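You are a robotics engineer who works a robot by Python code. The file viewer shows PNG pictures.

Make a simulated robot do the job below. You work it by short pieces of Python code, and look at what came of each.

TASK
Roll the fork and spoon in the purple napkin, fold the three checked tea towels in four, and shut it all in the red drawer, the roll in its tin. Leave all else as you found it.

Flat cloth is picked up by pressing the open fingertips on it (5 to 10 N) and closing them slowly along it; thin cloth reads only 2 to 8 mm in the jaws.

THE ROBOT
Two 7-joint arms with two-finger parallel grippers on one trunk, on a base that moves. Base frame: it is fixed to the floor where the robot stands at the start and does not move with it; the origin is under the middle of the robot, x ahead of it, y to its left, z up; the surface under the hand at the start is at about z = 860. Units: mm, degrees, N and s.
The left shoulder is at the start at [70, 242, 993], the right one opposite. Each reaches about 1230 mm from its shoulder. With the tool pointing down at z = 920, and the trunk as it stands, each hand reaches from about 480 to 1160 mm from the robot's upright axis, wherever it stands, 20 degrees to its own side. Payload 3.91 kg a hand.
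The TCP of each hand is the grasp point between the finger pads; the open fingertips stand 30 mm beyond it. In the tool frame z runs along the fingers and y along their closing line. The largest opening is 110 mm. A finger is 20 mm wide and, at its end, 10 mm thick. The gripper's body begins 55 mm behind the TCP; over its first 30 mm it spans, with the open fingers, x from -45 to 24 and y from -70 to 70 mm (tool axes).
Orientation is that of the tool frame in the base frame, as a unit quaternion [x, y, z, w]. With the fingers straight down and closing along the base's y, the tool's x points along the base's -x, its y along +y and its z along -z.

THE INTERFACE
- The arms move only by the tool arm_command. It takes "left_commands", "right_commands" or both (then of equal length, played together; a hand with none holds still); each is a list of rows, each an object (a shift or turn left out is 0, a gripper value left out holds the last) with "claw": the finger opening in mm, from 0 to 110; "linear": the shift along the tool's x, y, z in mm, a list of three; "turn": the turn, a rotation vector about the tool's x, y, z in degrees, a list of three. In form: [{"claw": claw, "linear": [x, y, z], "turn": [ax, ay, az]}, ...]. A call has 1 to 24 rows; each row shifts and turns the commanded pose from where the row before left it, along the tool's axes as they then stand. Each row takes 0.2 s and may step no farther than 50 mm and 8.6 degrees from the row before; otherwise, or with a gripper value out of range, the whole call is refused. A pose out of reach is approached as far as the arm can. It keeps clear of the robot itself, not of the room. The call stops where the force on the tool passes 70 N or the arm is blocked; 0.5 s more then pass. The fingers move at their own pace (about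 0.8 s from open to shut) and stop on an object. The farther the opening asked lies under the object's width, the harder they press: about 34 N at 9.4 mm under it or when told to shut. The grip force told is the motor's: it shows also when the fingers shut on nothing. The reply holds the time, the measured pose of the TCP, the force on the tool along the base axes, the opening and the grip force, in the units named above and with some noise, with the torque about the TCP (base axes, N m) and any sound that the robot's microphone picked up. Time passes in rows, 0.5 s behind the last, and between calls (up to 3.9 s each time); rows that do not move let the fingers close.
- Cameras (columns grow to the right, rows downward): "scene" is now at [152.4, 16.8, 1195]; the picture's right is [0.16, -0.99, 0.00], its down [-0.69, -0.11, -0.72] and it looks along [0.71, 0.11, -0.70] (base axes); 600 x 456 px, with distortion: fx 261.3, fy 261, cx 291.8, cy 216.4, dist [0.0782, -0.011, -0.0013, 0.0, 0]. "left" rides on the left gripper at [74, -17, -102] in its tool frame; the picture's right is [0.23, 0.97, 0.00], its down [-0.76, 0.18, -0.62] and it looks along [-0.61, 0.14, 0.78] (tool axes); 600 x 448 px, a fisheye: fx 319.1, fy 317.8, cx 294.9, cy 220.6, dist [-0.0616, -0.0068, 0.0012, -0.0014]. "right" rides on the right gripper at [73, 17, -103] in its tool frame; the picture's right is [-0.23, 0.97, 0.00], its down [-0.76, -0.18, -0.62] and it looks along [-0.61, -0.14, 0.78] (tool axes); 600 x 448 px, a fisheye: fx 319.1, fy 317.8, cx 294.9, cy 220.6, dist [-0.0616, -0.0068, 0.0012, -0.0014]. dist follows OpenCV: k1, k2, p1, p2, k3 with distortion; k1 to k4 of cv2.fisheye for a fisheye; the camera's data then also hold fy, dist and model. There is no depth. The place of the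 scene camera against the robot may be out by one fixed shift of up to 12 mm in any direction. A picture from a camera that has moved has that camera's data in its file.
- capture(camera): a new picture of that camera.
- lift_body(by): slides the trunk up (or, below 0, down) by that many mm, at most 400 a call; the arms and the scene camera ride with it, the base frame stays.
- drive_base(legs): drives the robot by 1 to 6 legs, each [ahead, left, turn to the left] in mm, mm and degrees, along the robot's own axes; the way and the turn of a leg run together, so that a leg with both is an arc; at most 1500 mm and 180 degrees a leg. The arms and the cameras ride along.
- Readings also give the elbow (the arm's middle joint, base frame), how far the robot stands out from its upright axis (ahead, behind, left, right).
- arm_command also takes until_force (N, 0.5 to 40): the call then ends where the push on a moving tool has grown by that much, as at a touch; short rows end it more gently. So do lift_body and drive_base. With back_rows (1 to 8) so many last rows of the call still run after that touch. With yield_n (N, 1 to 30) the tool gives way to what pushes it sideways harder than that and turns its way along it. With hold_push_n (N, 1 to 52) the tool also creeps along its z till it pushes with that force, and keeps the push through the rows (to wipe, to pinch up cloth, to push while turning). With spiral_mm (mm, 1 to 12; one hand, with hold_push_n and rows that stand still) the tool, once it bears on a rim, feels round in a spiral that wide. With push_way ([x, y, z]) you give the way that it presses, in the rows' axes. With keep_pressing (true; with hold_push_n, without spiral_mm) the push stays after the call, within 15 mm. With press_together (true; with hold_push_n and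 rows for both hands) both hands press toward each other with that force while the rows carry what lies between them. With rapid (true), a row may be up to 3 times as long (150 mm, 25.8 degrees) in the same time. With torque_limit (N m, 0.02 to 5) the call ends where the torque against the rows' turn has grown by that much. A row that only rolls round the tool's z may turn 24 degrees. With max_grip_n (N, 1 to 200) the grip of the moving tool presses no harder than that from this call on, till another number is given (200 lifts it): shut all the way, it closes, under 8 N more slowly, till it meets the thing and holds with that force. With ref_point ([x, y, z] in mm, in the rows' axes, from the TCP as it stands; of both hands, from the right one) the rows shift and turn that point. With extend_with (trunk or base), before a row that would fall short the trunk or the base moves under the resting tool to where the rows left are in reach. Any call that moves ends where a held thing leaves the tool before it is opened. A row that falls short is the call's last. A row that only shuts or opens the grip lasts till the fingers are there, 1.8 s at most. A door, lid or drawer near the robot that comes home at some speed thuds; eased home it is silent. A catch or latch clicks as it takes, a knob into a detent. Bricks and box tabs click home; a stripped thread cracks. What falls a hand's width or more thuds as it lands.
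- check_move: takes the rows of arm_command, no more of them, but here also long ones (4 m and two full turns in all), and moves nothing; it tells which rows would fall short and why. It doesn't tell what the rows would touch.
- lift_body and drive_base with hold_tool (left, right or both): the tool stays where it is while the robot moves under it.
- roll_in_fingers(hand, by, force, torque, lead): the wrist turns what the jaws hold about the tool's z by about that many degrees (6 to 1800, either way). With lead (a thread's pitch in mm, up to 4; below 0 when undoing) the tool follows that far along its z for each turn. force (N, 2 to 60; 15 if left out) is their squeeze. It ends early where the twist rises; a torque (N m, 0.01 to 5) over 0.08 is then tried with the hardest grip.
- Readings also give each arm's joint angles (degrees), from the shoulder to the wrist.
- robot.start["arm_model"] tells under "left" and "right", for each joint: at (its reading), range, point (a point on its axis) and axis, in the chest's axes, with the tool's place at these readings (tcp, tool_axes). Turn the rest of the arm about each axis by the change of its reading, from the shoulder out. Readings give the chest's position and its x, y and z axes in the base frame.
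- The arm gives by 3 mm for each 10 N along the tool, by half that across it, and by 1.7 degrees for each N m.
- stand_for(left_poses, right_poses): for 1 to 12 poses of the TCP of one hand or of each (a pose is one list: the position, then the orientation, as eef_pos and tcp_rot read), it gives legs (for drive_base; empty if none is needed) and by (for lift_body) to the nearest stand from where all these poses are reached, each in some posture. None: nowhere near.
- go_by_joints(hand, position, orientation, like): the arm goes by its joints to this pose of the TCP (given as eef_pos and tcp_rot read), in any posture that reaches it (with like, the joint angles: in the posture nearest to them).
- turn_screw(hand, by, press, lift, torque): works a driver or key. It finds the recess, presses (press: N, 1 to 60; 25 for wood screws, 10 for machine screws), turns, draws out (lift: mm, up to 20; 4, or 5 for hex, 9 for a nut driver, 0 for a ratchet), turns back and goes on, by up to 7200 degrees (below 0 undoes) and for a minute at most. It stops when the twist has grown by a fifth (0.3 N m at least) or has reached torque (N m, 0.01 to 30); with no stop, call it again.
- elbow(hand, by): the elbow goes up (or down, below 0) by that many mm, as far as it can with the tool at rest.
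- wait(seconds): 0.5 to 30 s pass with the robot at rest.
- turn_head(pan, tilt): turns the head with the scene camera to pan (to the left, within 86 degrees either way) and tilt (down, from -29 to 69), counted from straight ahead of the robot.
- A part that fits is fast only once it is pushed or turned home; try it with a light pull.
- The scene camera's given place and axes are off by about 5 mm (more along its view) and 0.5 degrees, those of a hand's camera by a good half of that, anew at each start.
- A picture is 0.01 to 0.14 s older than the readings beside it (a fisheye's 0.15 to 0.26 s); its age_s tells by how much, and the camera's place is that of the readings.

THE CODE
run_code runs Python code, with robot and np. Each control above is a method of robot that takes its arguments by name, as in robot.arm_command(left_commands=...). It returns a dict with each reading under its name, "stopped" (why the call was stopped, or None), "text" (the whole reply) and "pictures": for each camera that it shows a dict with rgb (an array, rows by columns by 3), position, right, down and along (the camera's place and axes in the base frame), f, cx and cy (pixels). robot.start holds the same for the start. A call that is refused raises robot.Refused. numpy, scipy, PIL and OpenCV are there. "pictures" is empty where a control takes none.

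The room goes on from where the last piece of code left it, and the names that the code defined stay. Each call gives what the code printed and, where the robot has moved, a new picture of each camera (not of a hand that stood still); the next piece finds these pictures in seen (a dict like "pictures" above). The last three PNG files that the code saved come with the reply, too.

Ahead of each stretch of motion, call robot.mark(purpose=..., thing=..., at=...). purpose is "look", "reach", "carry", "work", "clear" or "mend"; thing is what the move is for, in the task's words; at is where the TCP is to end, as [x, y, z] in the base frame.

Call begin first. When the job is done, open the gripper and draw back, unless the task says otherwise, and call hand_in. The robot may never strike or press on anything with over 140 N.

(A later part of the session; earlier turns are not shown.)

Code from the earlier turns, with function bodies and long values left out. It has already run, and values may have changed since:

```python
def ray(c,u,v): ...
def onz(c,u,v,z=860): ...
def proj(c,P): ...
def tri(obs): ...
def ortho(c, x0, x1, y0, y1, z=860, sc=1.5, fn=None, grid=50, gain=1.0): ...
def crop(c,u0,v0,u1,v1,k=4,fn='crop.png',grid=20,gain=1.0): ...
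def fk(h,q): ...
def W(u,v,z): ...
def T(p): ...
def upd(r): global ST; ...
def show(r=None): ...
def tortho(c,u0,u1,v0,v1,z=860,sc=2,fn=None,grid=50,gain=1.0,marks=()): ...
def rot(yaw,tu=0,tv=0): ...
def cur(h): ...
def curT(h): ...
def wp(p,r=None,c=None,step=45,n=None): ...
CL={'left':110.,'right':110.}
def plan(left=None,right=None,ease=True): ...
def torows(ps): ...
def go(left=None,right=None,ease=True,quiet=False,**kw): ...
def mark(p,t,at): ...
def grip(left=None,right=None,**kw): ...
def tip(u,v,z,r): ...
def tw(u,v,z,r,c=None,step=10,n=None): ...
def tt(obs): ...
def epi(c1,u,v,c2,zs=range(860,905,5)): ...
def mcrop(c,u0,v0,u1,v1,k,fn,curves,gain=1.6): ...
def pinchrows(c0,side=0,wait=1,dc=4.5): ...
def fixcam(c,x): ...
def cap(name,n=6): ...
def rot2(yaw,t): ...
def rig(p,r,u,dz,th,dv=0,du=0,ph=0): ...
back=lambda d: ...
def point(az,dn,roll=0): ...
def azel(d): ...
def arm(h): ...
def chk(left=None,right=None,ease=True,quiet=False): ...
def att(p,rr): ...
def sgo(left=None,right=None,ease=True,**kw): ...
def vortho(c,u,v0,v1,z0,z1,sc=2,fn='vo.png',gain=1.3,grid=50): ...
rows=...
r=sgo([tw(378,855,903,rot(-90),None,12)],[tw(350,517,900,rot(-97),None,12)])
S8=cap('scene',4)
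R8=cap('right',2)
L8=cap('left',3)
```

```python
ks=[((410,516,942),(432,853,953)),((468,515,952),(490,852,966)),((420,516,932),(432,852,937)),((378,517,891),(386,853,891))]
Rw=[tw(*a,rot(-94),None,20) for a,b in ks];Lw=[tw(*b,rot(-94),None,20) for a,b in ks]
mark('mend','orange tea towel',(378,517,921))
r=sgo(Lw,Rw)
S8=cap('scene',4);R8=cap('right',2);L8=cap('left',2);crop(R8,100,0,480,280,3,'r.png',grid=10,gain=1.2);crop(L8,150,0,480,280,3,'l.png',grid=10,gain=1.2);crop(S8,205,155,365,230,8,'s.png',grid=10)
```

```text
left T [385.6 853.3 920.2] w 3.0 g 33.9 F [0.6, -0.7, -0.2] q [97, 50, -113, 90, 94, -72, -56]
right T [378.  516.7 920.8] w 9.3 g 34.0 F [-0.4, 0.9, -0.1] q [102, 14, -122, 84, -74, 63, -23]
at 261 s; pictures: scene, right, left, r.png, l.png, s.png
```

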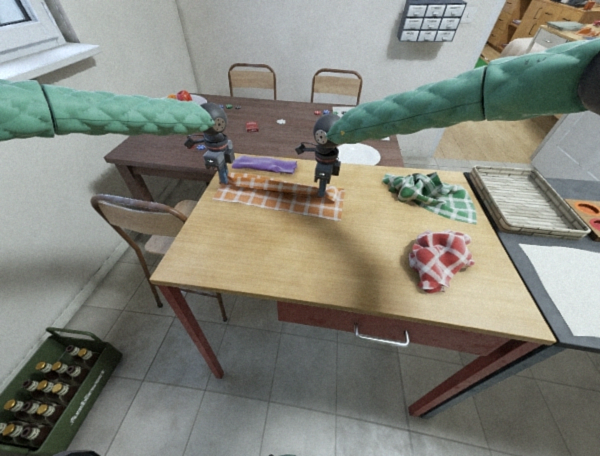

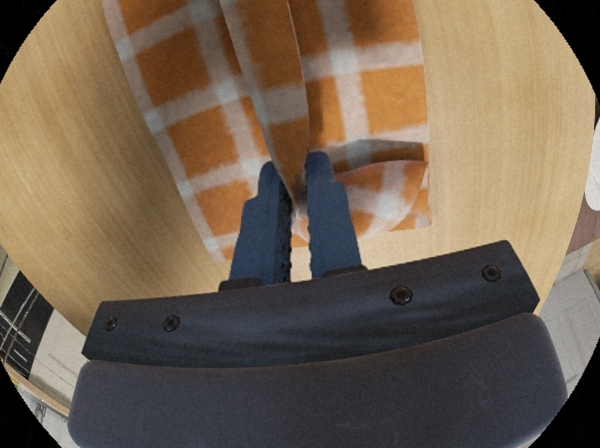

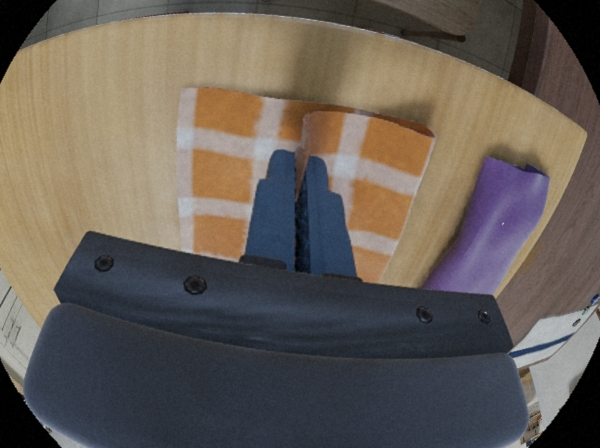

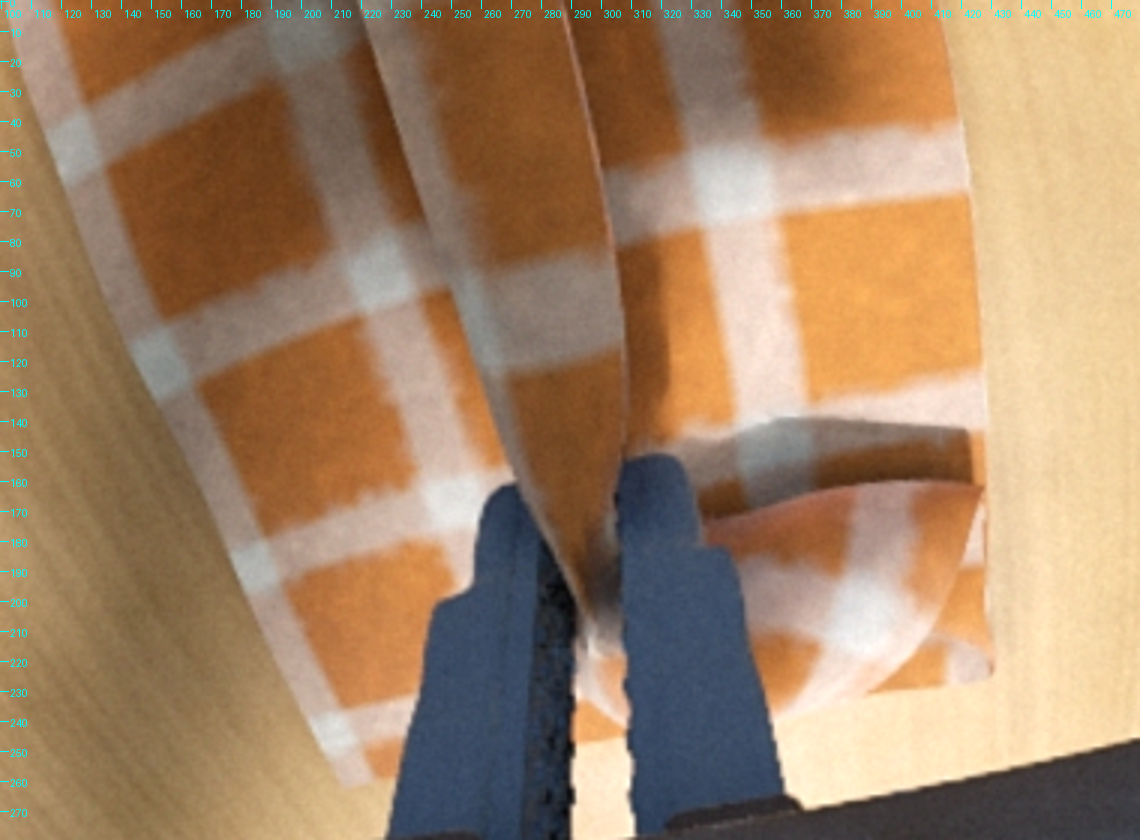

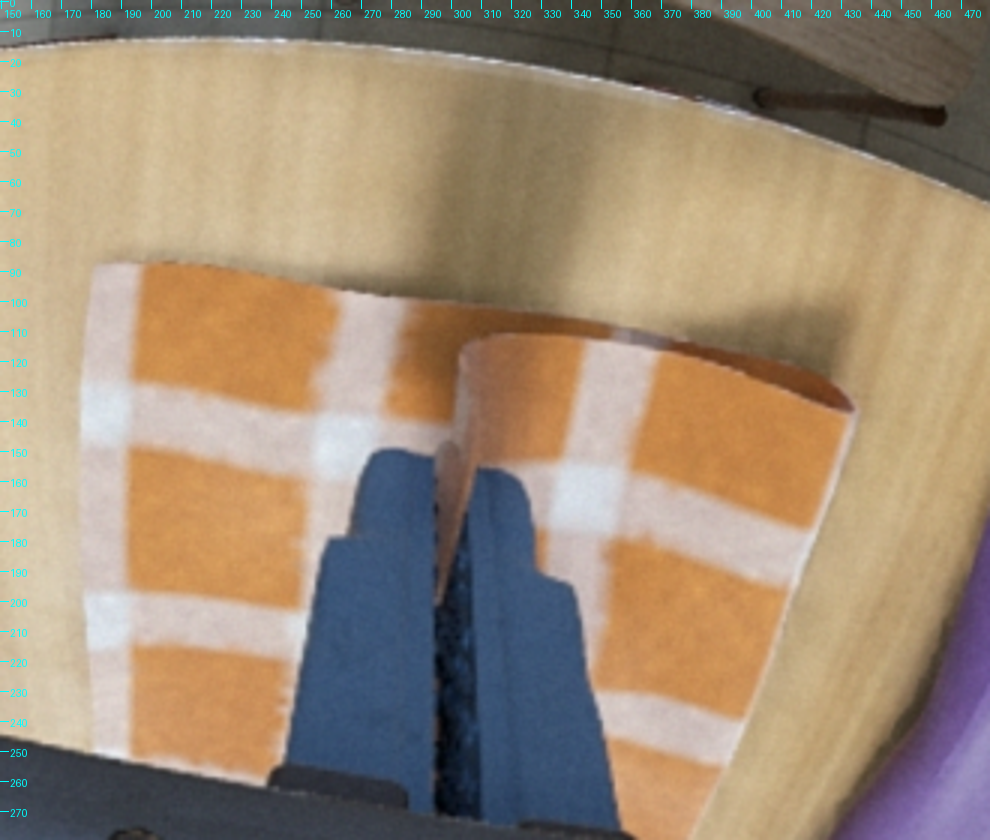

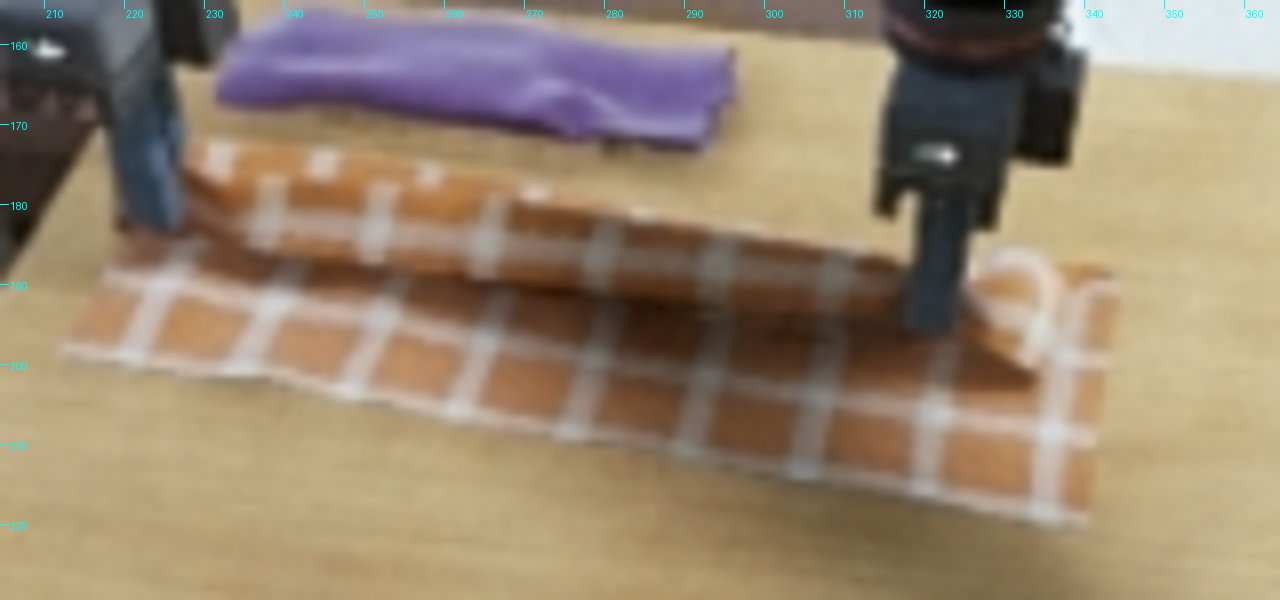

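```python
print(T(onz(L8,343,166,868)).round(),T(onz(R8,345,62,868)).round(),T(onz(L8,434,137,872)).round(),T(onz(R8,429,222,872)).round())
mark('mend','orange tea towel',(440,480,940))
Lw=[tw(368,853,886,rot(-94),40,n=3),tw(355,853,890,rot(-94),66,n=3),tw(385,855,945,rot(-94),60,n=3),tw(450,855,925,rot(-94),54,n=4)]
Rw=[tw(362,517,886,rot(-94),42,n=3),tw(350,517,890,rot(-94),66,n=3),tw(375,505,945,rot(-94),60,n=3),tw(425,478,925,rot(-94),54,n=4)]
r=sgo(Lw,Rw,ease=False)
S8=cap('scene',4);R8=cap('right',2);L8=cap('left',2);crop(R8,100,0,480,280,3,'r.png',grid=10,gain=1.2);crop(L8,100,0,480,280,3,'l.png',grid=10,gain=1.2);crop(S8,205,155,365,230,8,'s.png',grid=10)
```

```text
[413. 848. 868.] [416. 558. 868.] [459. 879. 872.] [448. 448. 872.]
left T [450.4 854.2 955.1] w 54.0 g 0.0 F [0.2, 0.1, -0.2] q [97, 45, -112, 80, 98, -74, -62]
right T [425.  478.1 955.1] w 53.4 g 0.1 F [-0.5, 0.1, 0.3] q [103, 16, -121, 80, -72, 66, -30]
at 266 s; pictures: scene, right, left, r.png, l.png, s.png
```

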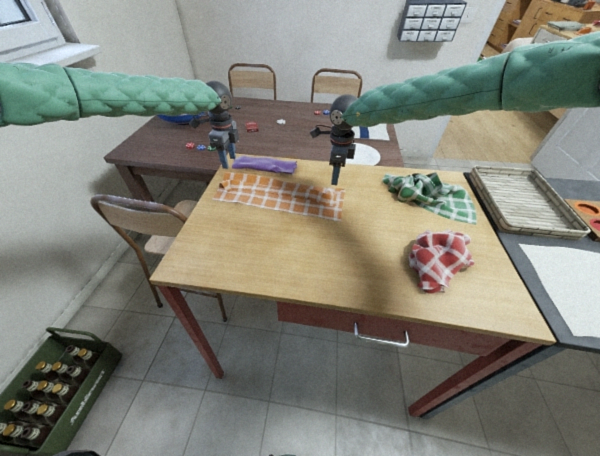

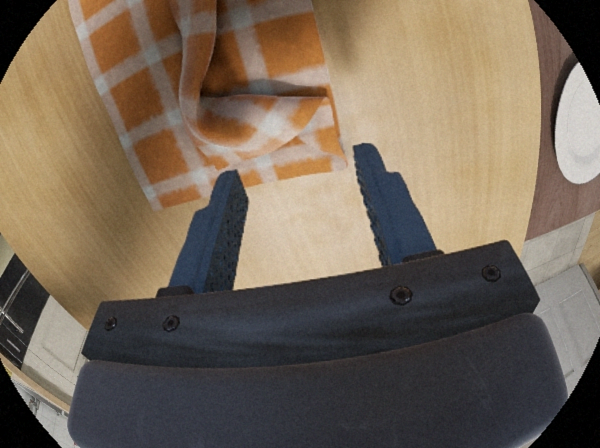

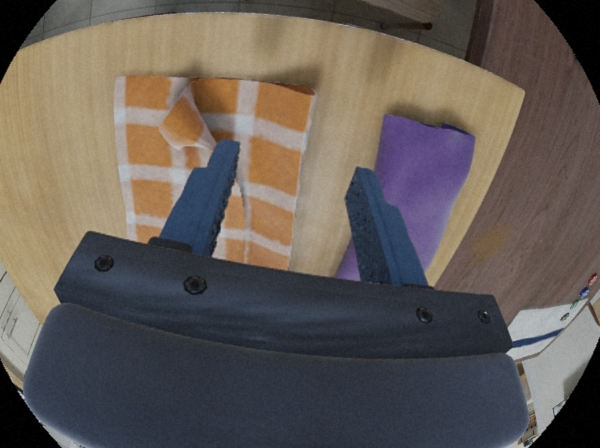

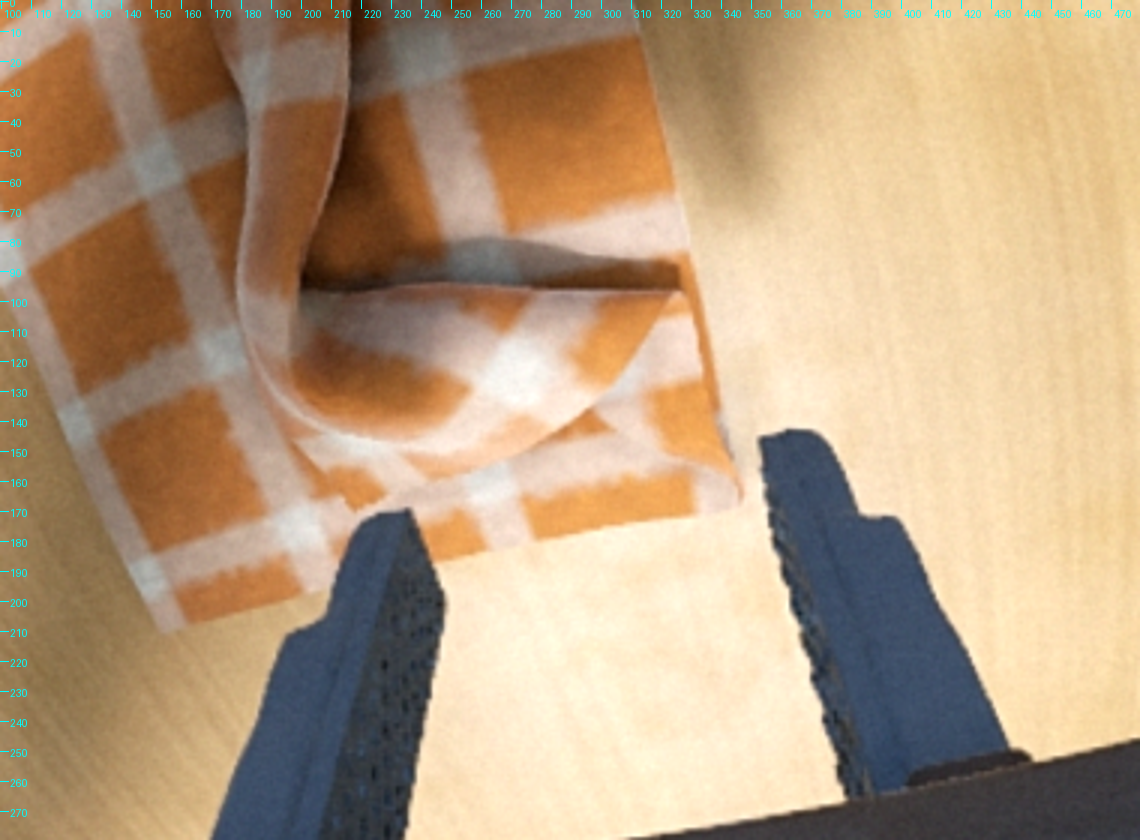

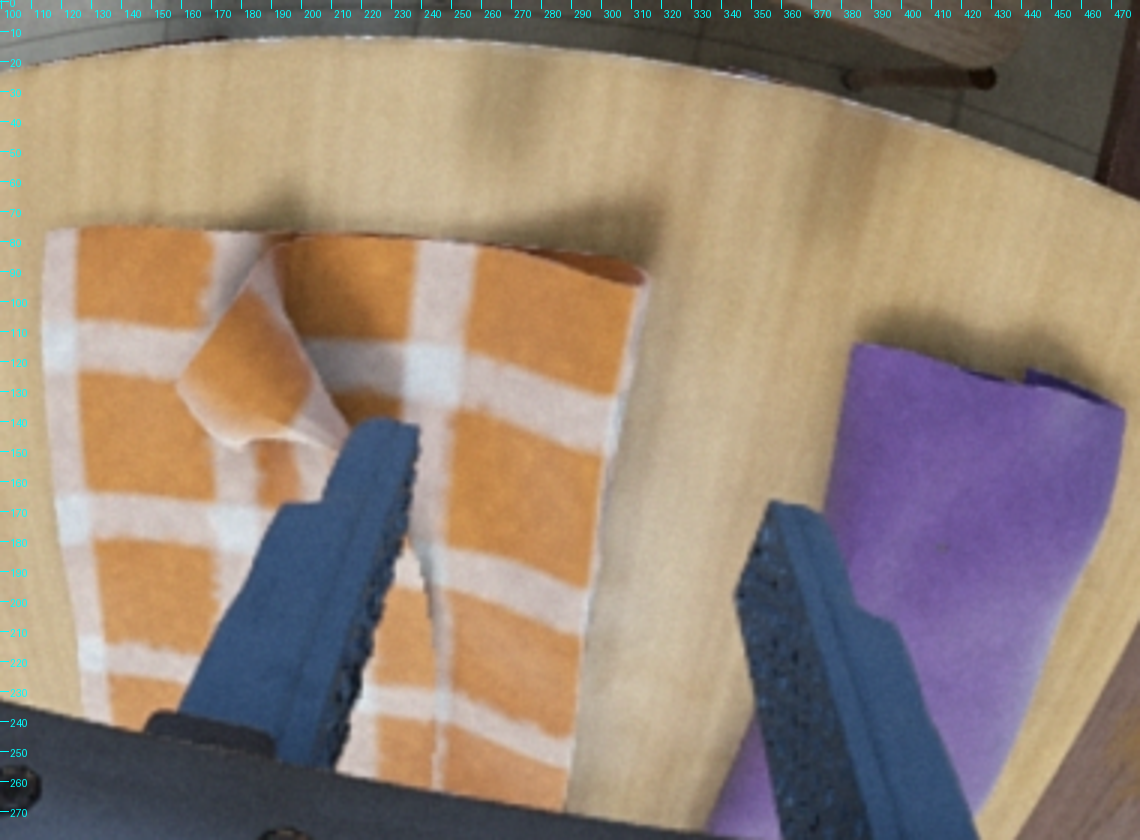

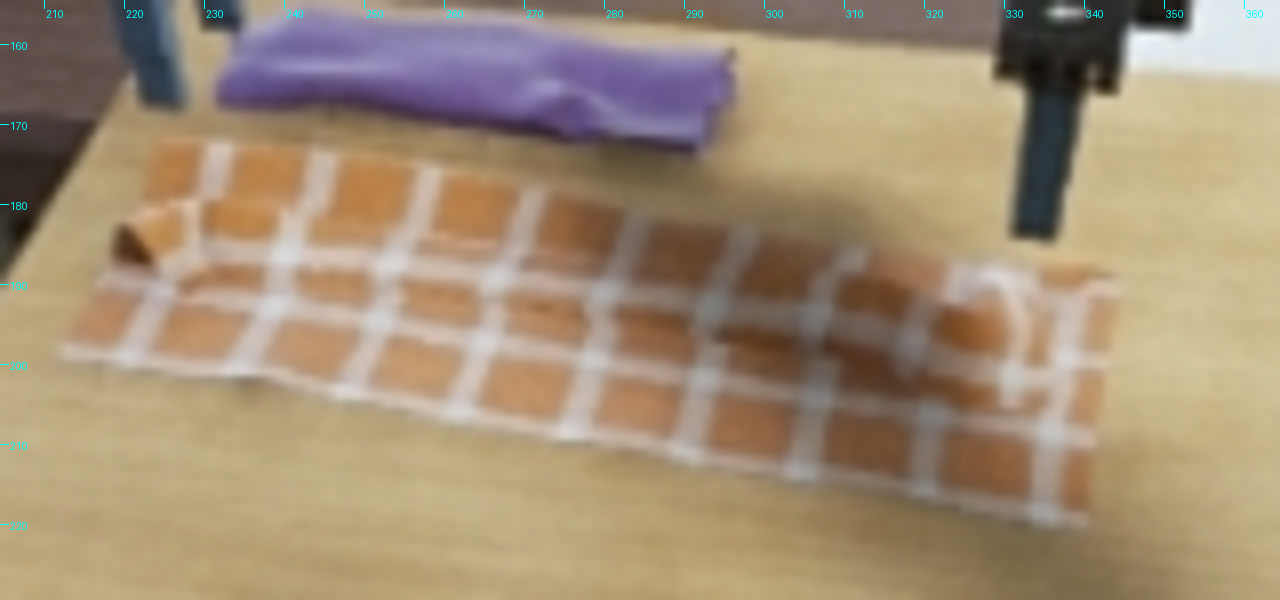

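```python
for c,x,y in[(R8,312,10),(R8,327,70),(L8,303,135),(L8,295,200)]: print(T(onz(c,x,y,870)).round())
rr=rot2(-92,4)
mark('mend','orange tea towel',(440,535,893))
r=sgo([tw(450,846,895,rr,46,20),tw(450,846,863,rr,46,12)],[tw(438,535,900,rr,46,20),tw(440,535,863,rr,46,12)])
rows=pinchrows(46,-0.8,0,6)
r=upd(robot.arm_command(left_commands=rows,right_commands=rows));CL['left']=CL['right']=0.;show(r)
R9=cap('right',2);L9=cap('left',2);crop(R9,150,0,450,280,3,'r.png',grid=10,gain=1.2);crop(L9,150,0,450,280,3,'l.png',grid=10,gain=1.2)
```

```text
[457. 550. 870.]
[455. 511. 870.]
[456. 850. 870.]
[459. 799. 870.]
left T [452.4 846.4 892.9] w 45.0 g 0.1 F [0.3, 0.2, -0.3] q [93, 42, -113, 75, 100, -74, -61]
right T [442.  534.8 892.9] w 46.4 g 0.0 F [-0.6, 0.2, 0.4] q [97, 9, -120, 68, -68, 68, -35]
left T [435.1 846.6 894.2] w 2.5 g 12.0 F [0.6, 0.0, -0.4] q [94, 44, -113, 78, 98, -74, -60]
right T [424.7 535.5 895.3] w 2.5 g 3.0 F [0.1, 1.3, 2.4] q [98, 10, -120, 72, -69, 67, -33]
at 271 s; pictures: scene, right, left, r.png, l.png
```

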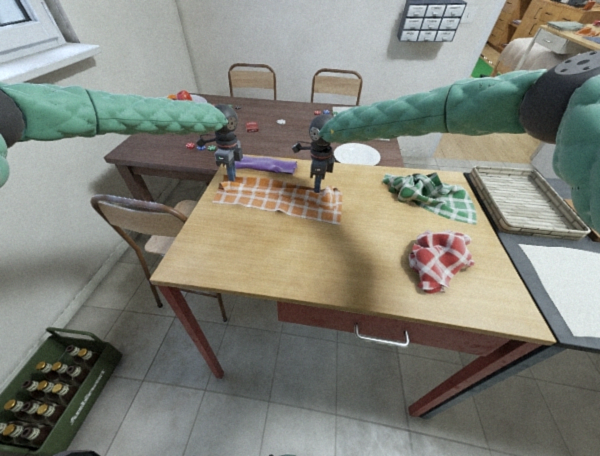

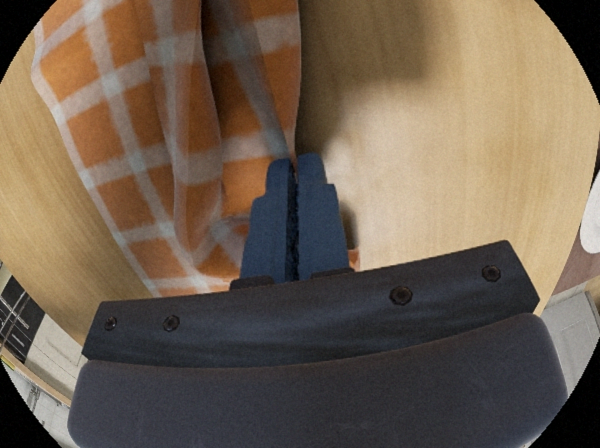

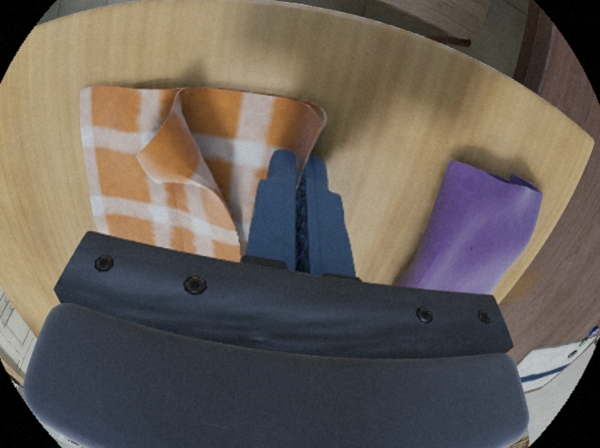

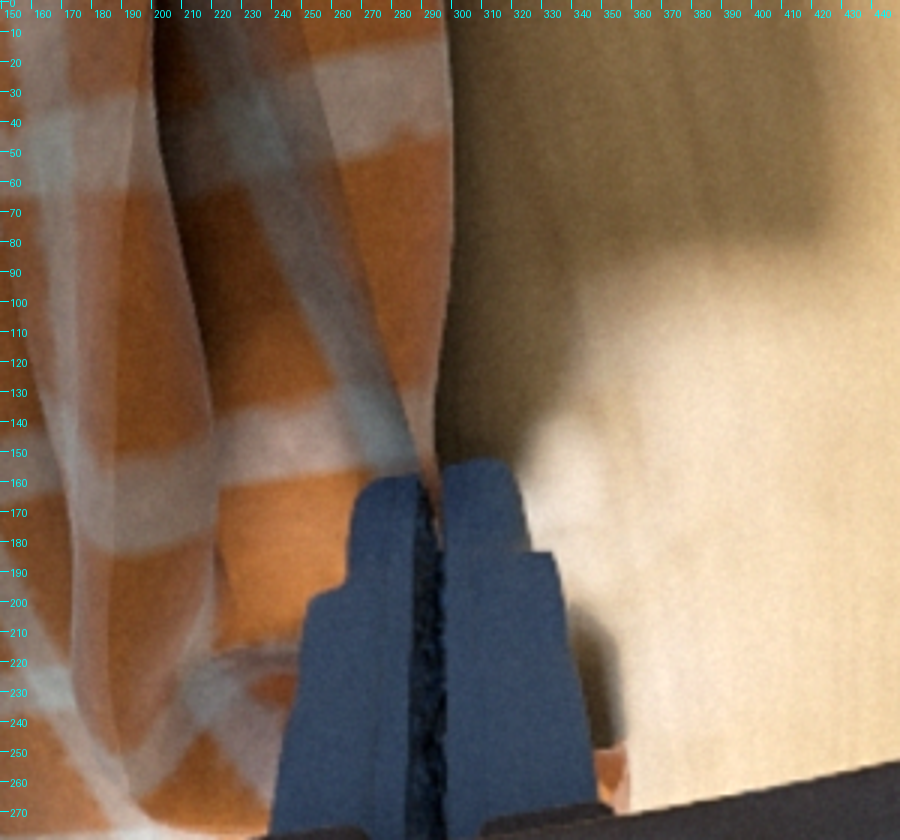

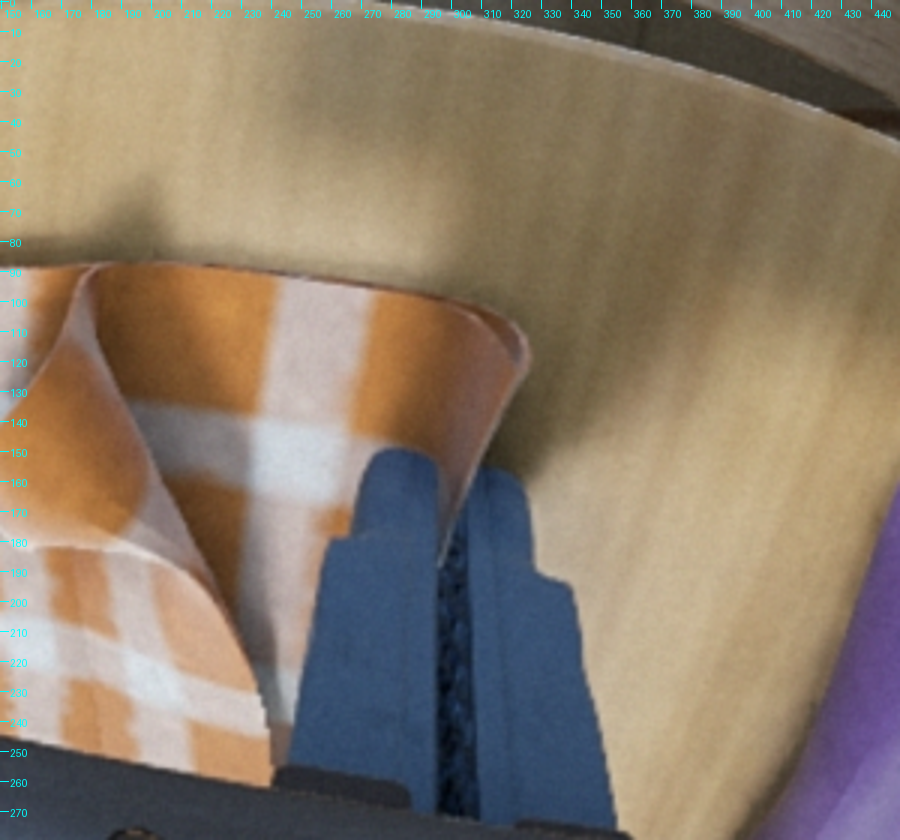

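```python
mark('mend','orange tea towel',(310,535,1090))
r=sgo([tw(422,847,900,rot(-92),None,15),tw(375,847,975,rot(-90),None,30),tw(310,847,1060,rot(-90),None,30)],[tw(412,535,900,rot(-92),None,15),tw(372,535,975,rot(-90),None,30),tw(310,534,1060,rot(-90),None,30)])
S9=cap('scene',6);vortho(S9,310,400,930,830,1130,2.3);R9=cap('right',2);L9=cap('left',2);crop(R9,150,0,450,280,3,'r.png',grid=10,gain=1.2);crop(L9,150,0,450,280,3,'l.png',grid=10,gain=1.2)
```

```text
left T [ 309.1  846.5 1089.4] w 2.5 g 12.3 F [0.3, -0.1, -0.5] q [110, 58, -111, 103, 99, -84, -46]
right T [ 310.4  533.5 1088.6] w 2.5 g 3.9 F [-0.5, 0.3, -0.2] q [114, 18, -117, 96, -68, 70, -21]
at 275 s; pictures: scene, right, left, vo.png, r.png, l.png
```

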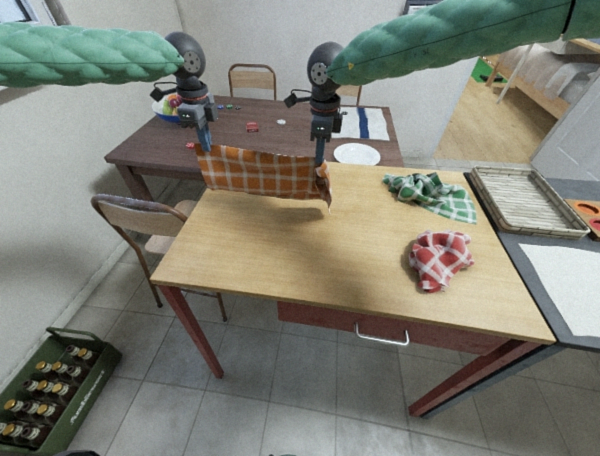

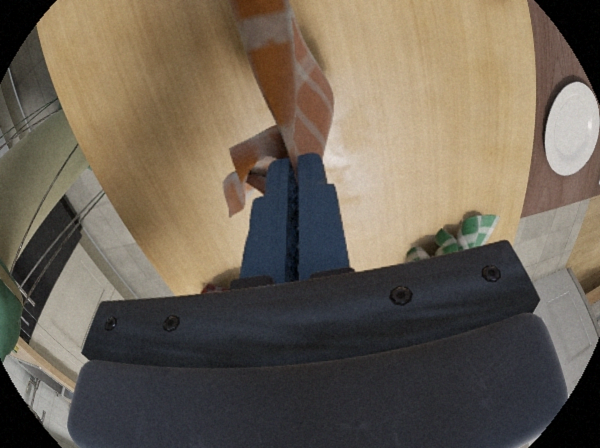

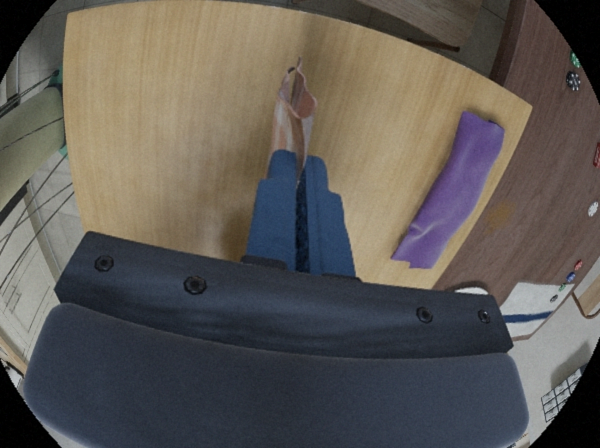

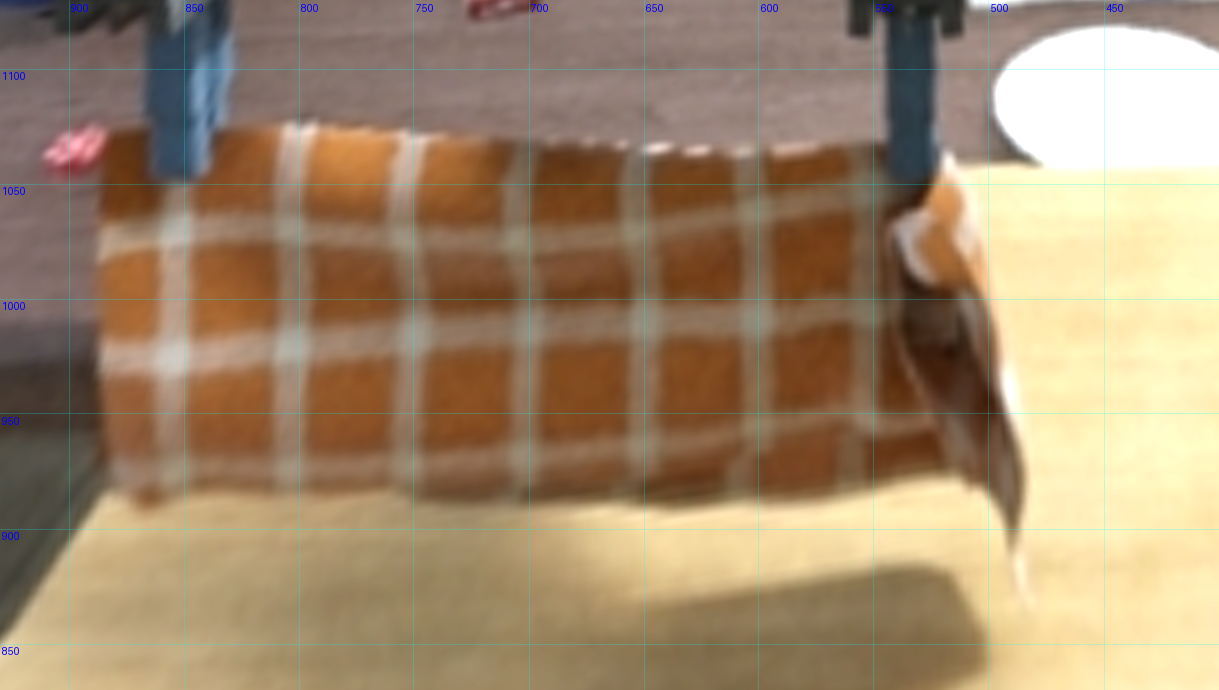

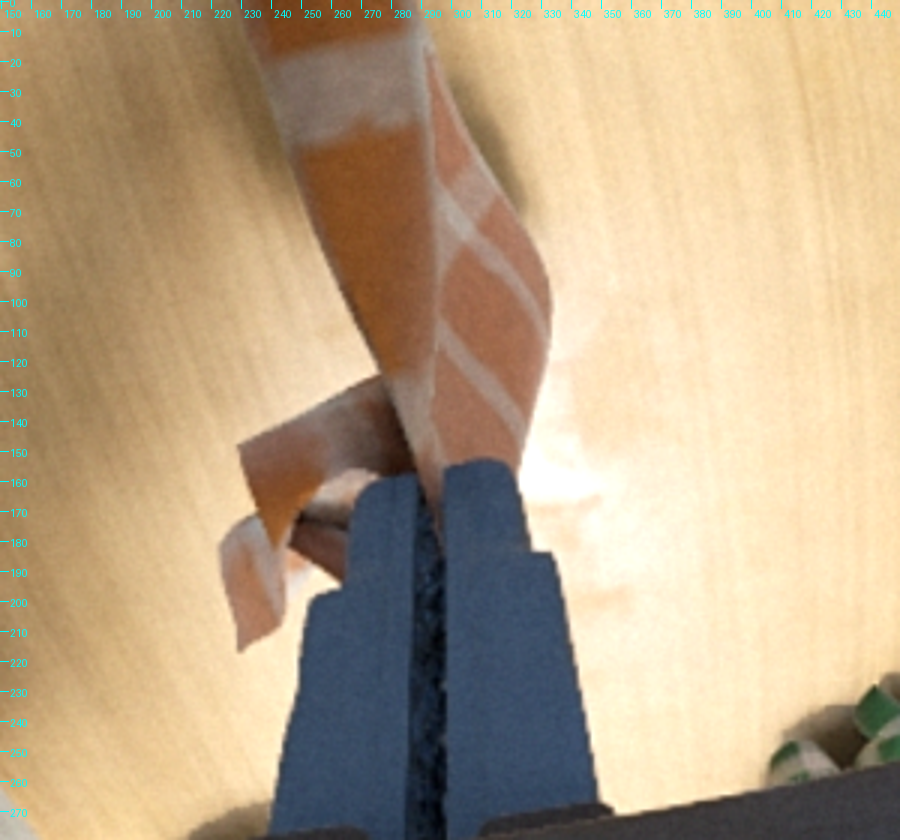

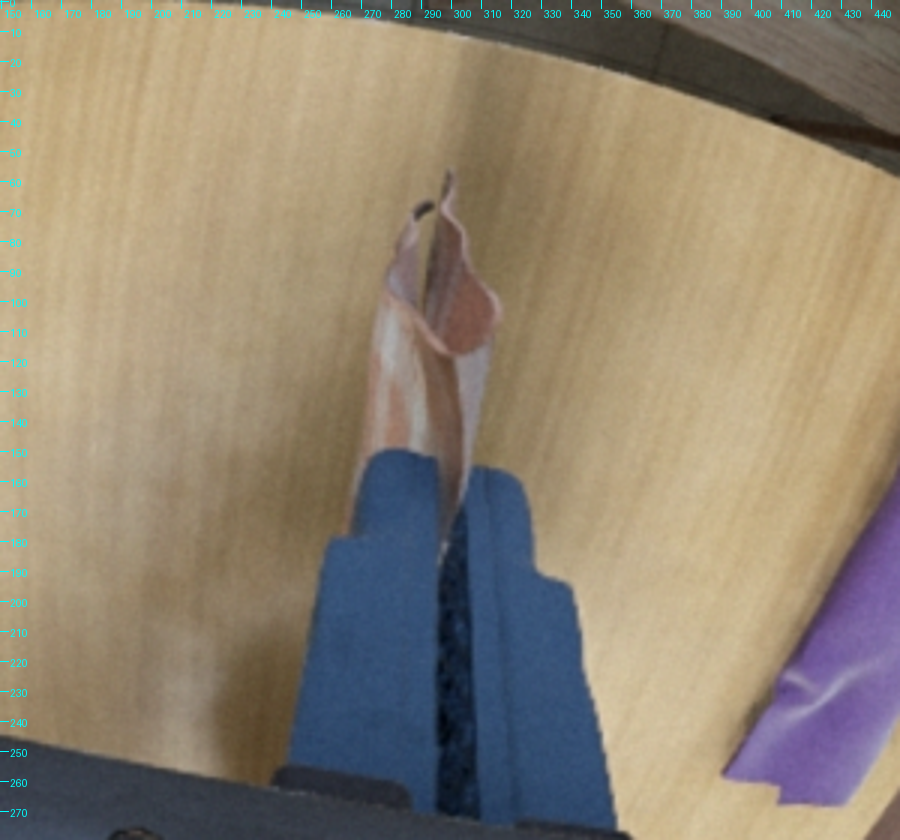

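```python
ks=[((275,470,1048),-75,0),((268,482,1012),-65,0),((275,535,990),-65,3),((325,545,935),-72,12),((385,542,898),-82,22),((428,538,882),-88,28)]
Rw=[tw(*a,rot(y,t),None,24) for a,y,t in ks];Lw=[tw(a[0],a[1]+314,a[2],rot(-90,t),None,24) for a,y,t in ks]
mark('mend','orange tea towel',(442,538,908))
r=sgo(Lw,Rw)
S9=cap('scene',6);R9=cap('right',2);L9=cap('left',2);crop(R9,50,0,450,300,3,'r.png',grid=10,gain=1.1);crop(S9,195,155,365,240,8,'s.png',grid=10)
```

```text
left T [444.  852.9 909.4] w 2.5 g 12.4 F [0.6, -0.1, -0.8] q [92, 35, -113, 61, 113, -96, -68]
right T [442.7 539.  909.2] w 2.5 g 3.5 F [-0.7, 0.2, 0.1] q [92, 3, -116, 50, -53, 92, -52]
at 281 s; pictures: scene, right, left, r.png, s.png
```

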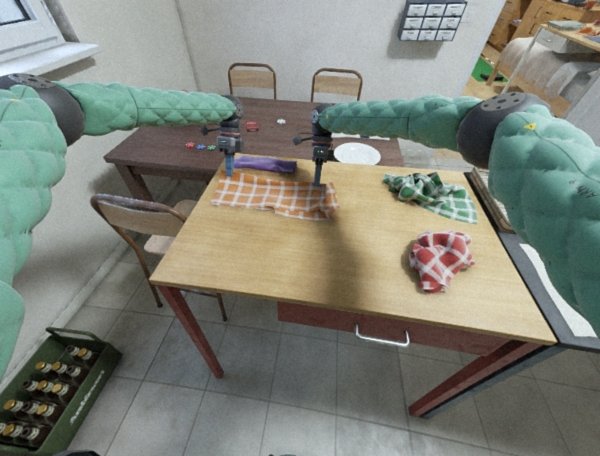

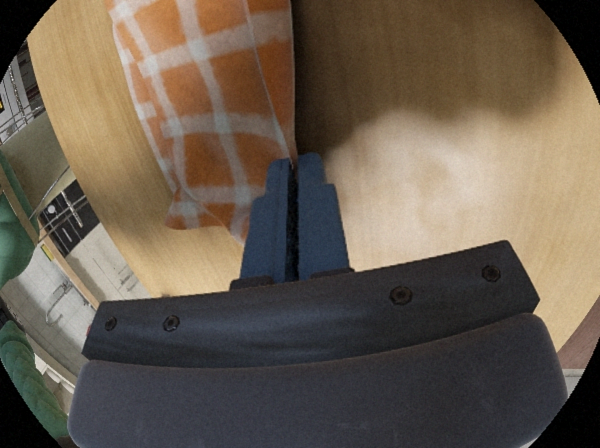

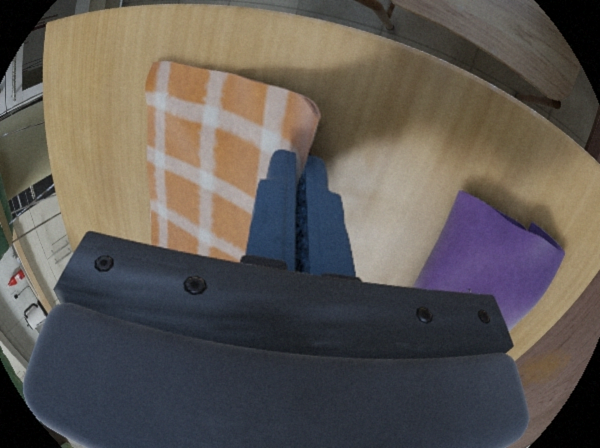

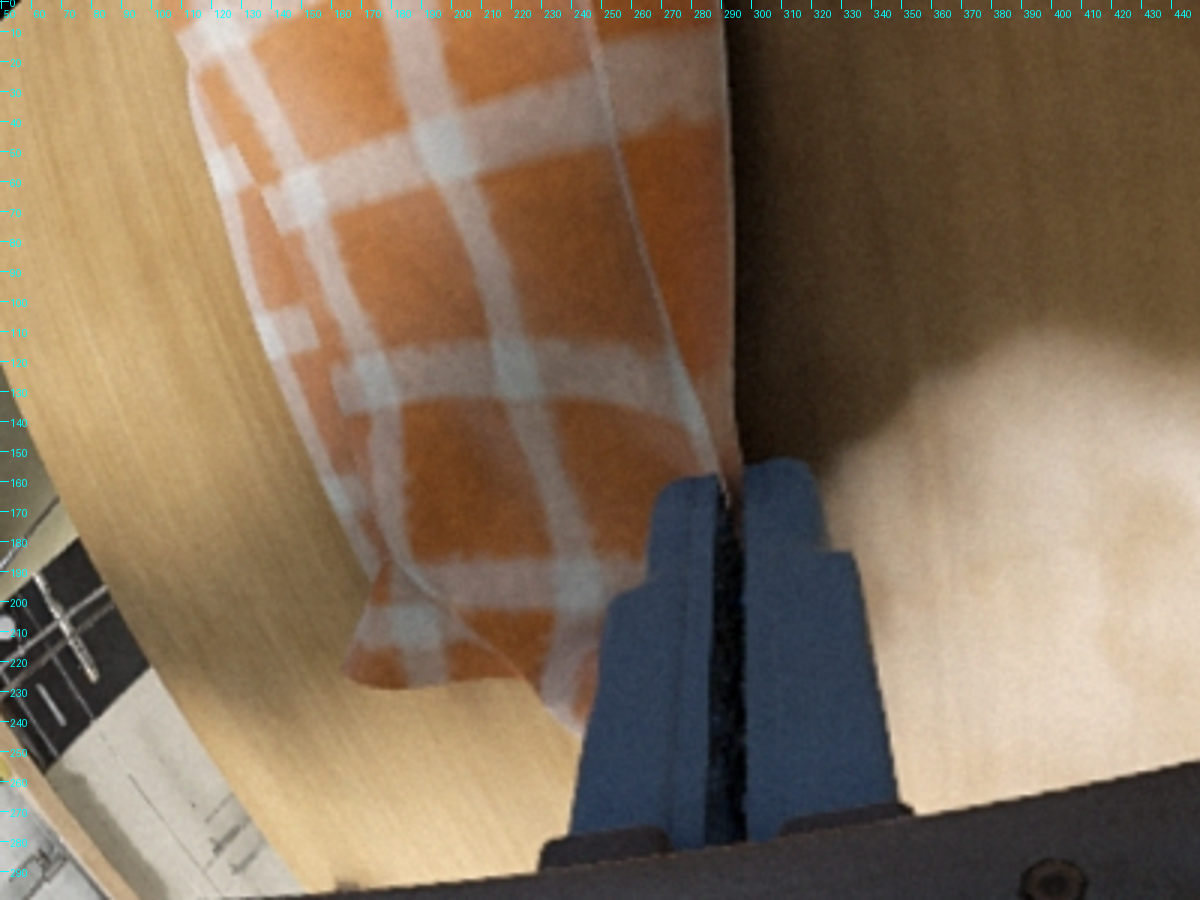

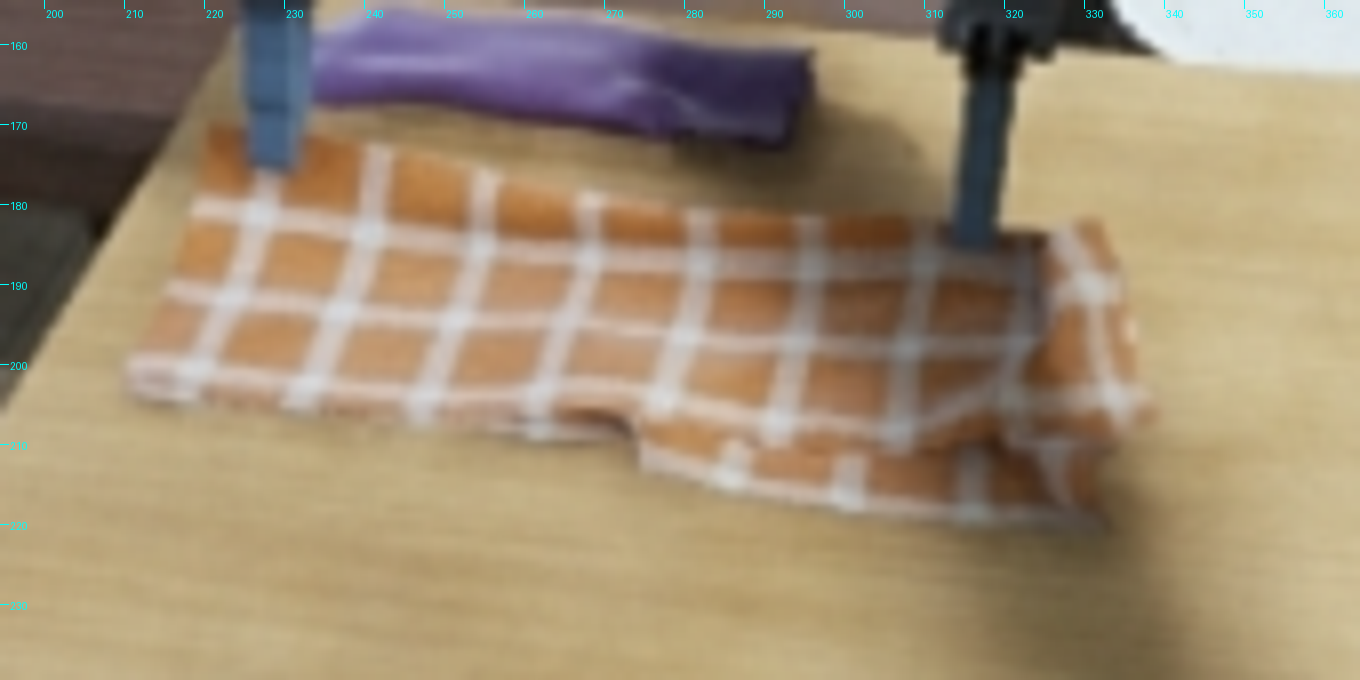

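```python
mark('clear','orange tea towel',(350,700,1010))
Lw=[tw(438,852,873,rot(-90,28),None,n=2),tw(440,852,875,rot(-90,28),30,n=3),tw(455,850,925,rot(-88,20),44,n=3),wp((400,770,1020),rot(-45,5),70,n=6),wp((345,690,1020),rot(0,0),90,n=6)]
Rw=[tw(438,538,873,rot(-88,28),None,n=2),tw(440,538,875,rot(-88,28),30,n=3),tw(455,536,925,rot(-88,20),44,n=3),wp((410,480,1020),rot(-88,5),60,n=6),wp((370,420,1050),rot(-88,0),70,n=6)]
r=sgo(Lw,Rw,ease=False)
S9=cap('scene',6);R9=cap('right',3);L9=cap('left',3);crop(S9,195,155,365,240,8,'s.png',grid=10);tortho(L9,240,500,420,920,864,2.6,'o.png',gain=1.15)
```

```text
left T [ 345.5  690.1 1019.8] w 89.5 g 0.0 F [0.4, -0.2, 0.0] q [109, 41, -120, 99, 102, -72, 53]
right T [ 369.9  419.8 1050.5] w 68.6 g 0.1 F [-0.3, 0.0, 0.3] q [113, 24, -122, 92, -69, 68, -34]
at 286 s; pictures: scene, right, left, s.png, o.png
```

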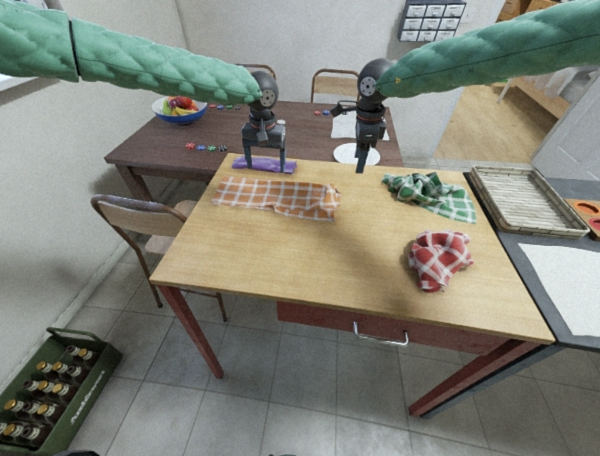

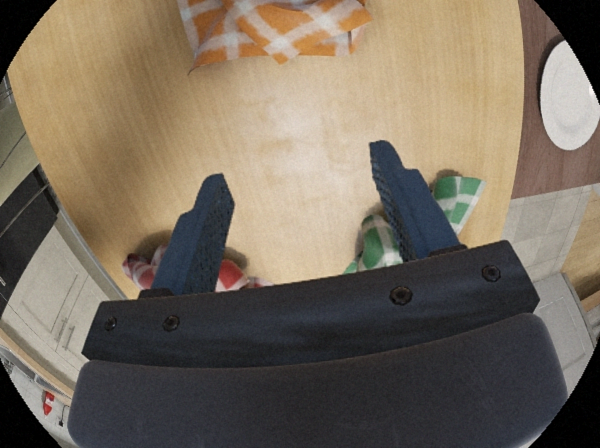

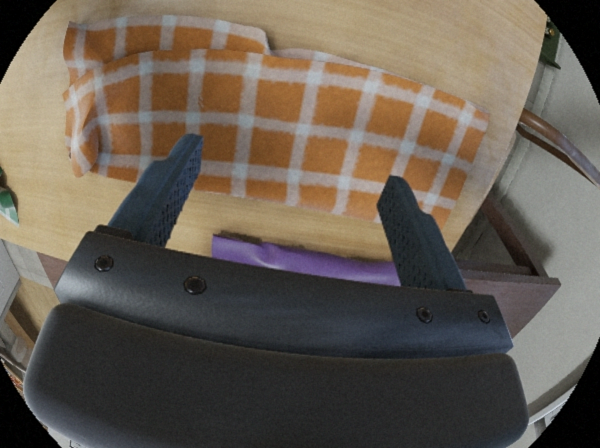

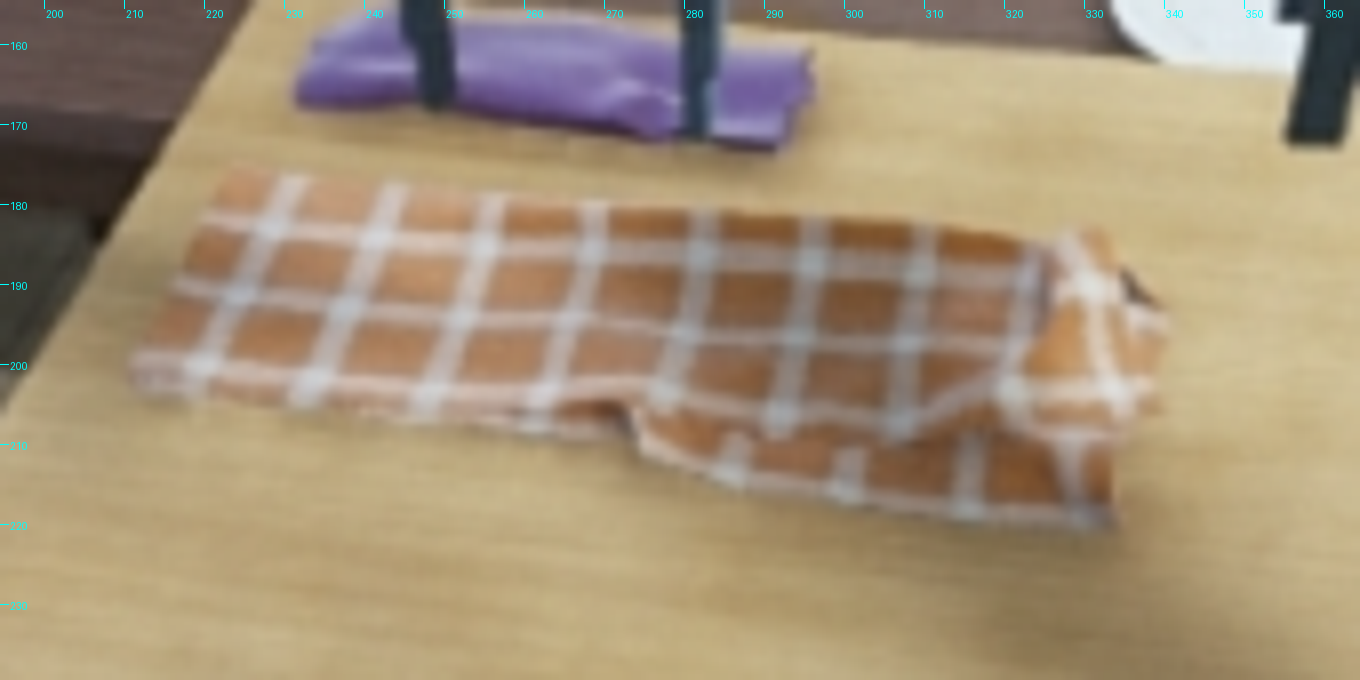

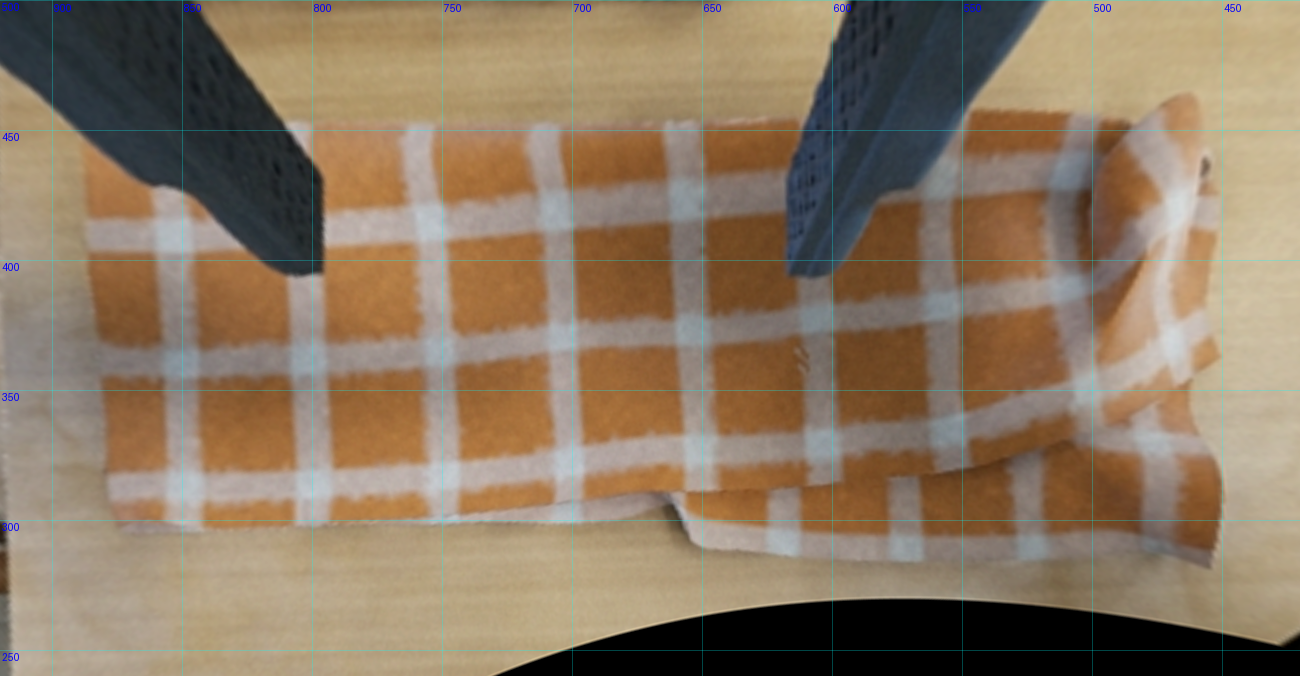

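```python
crop(R9,170,0,390,90,6,'r.png',grid=10);crop(L9,50,10,170,190,6,'l.png',grid=10,gain=1.3);crop(S9,305,175,350,225,18,'s.png',grid=5)
```

```text
at 286 s; pictures: r.png, l.png, s.png
```

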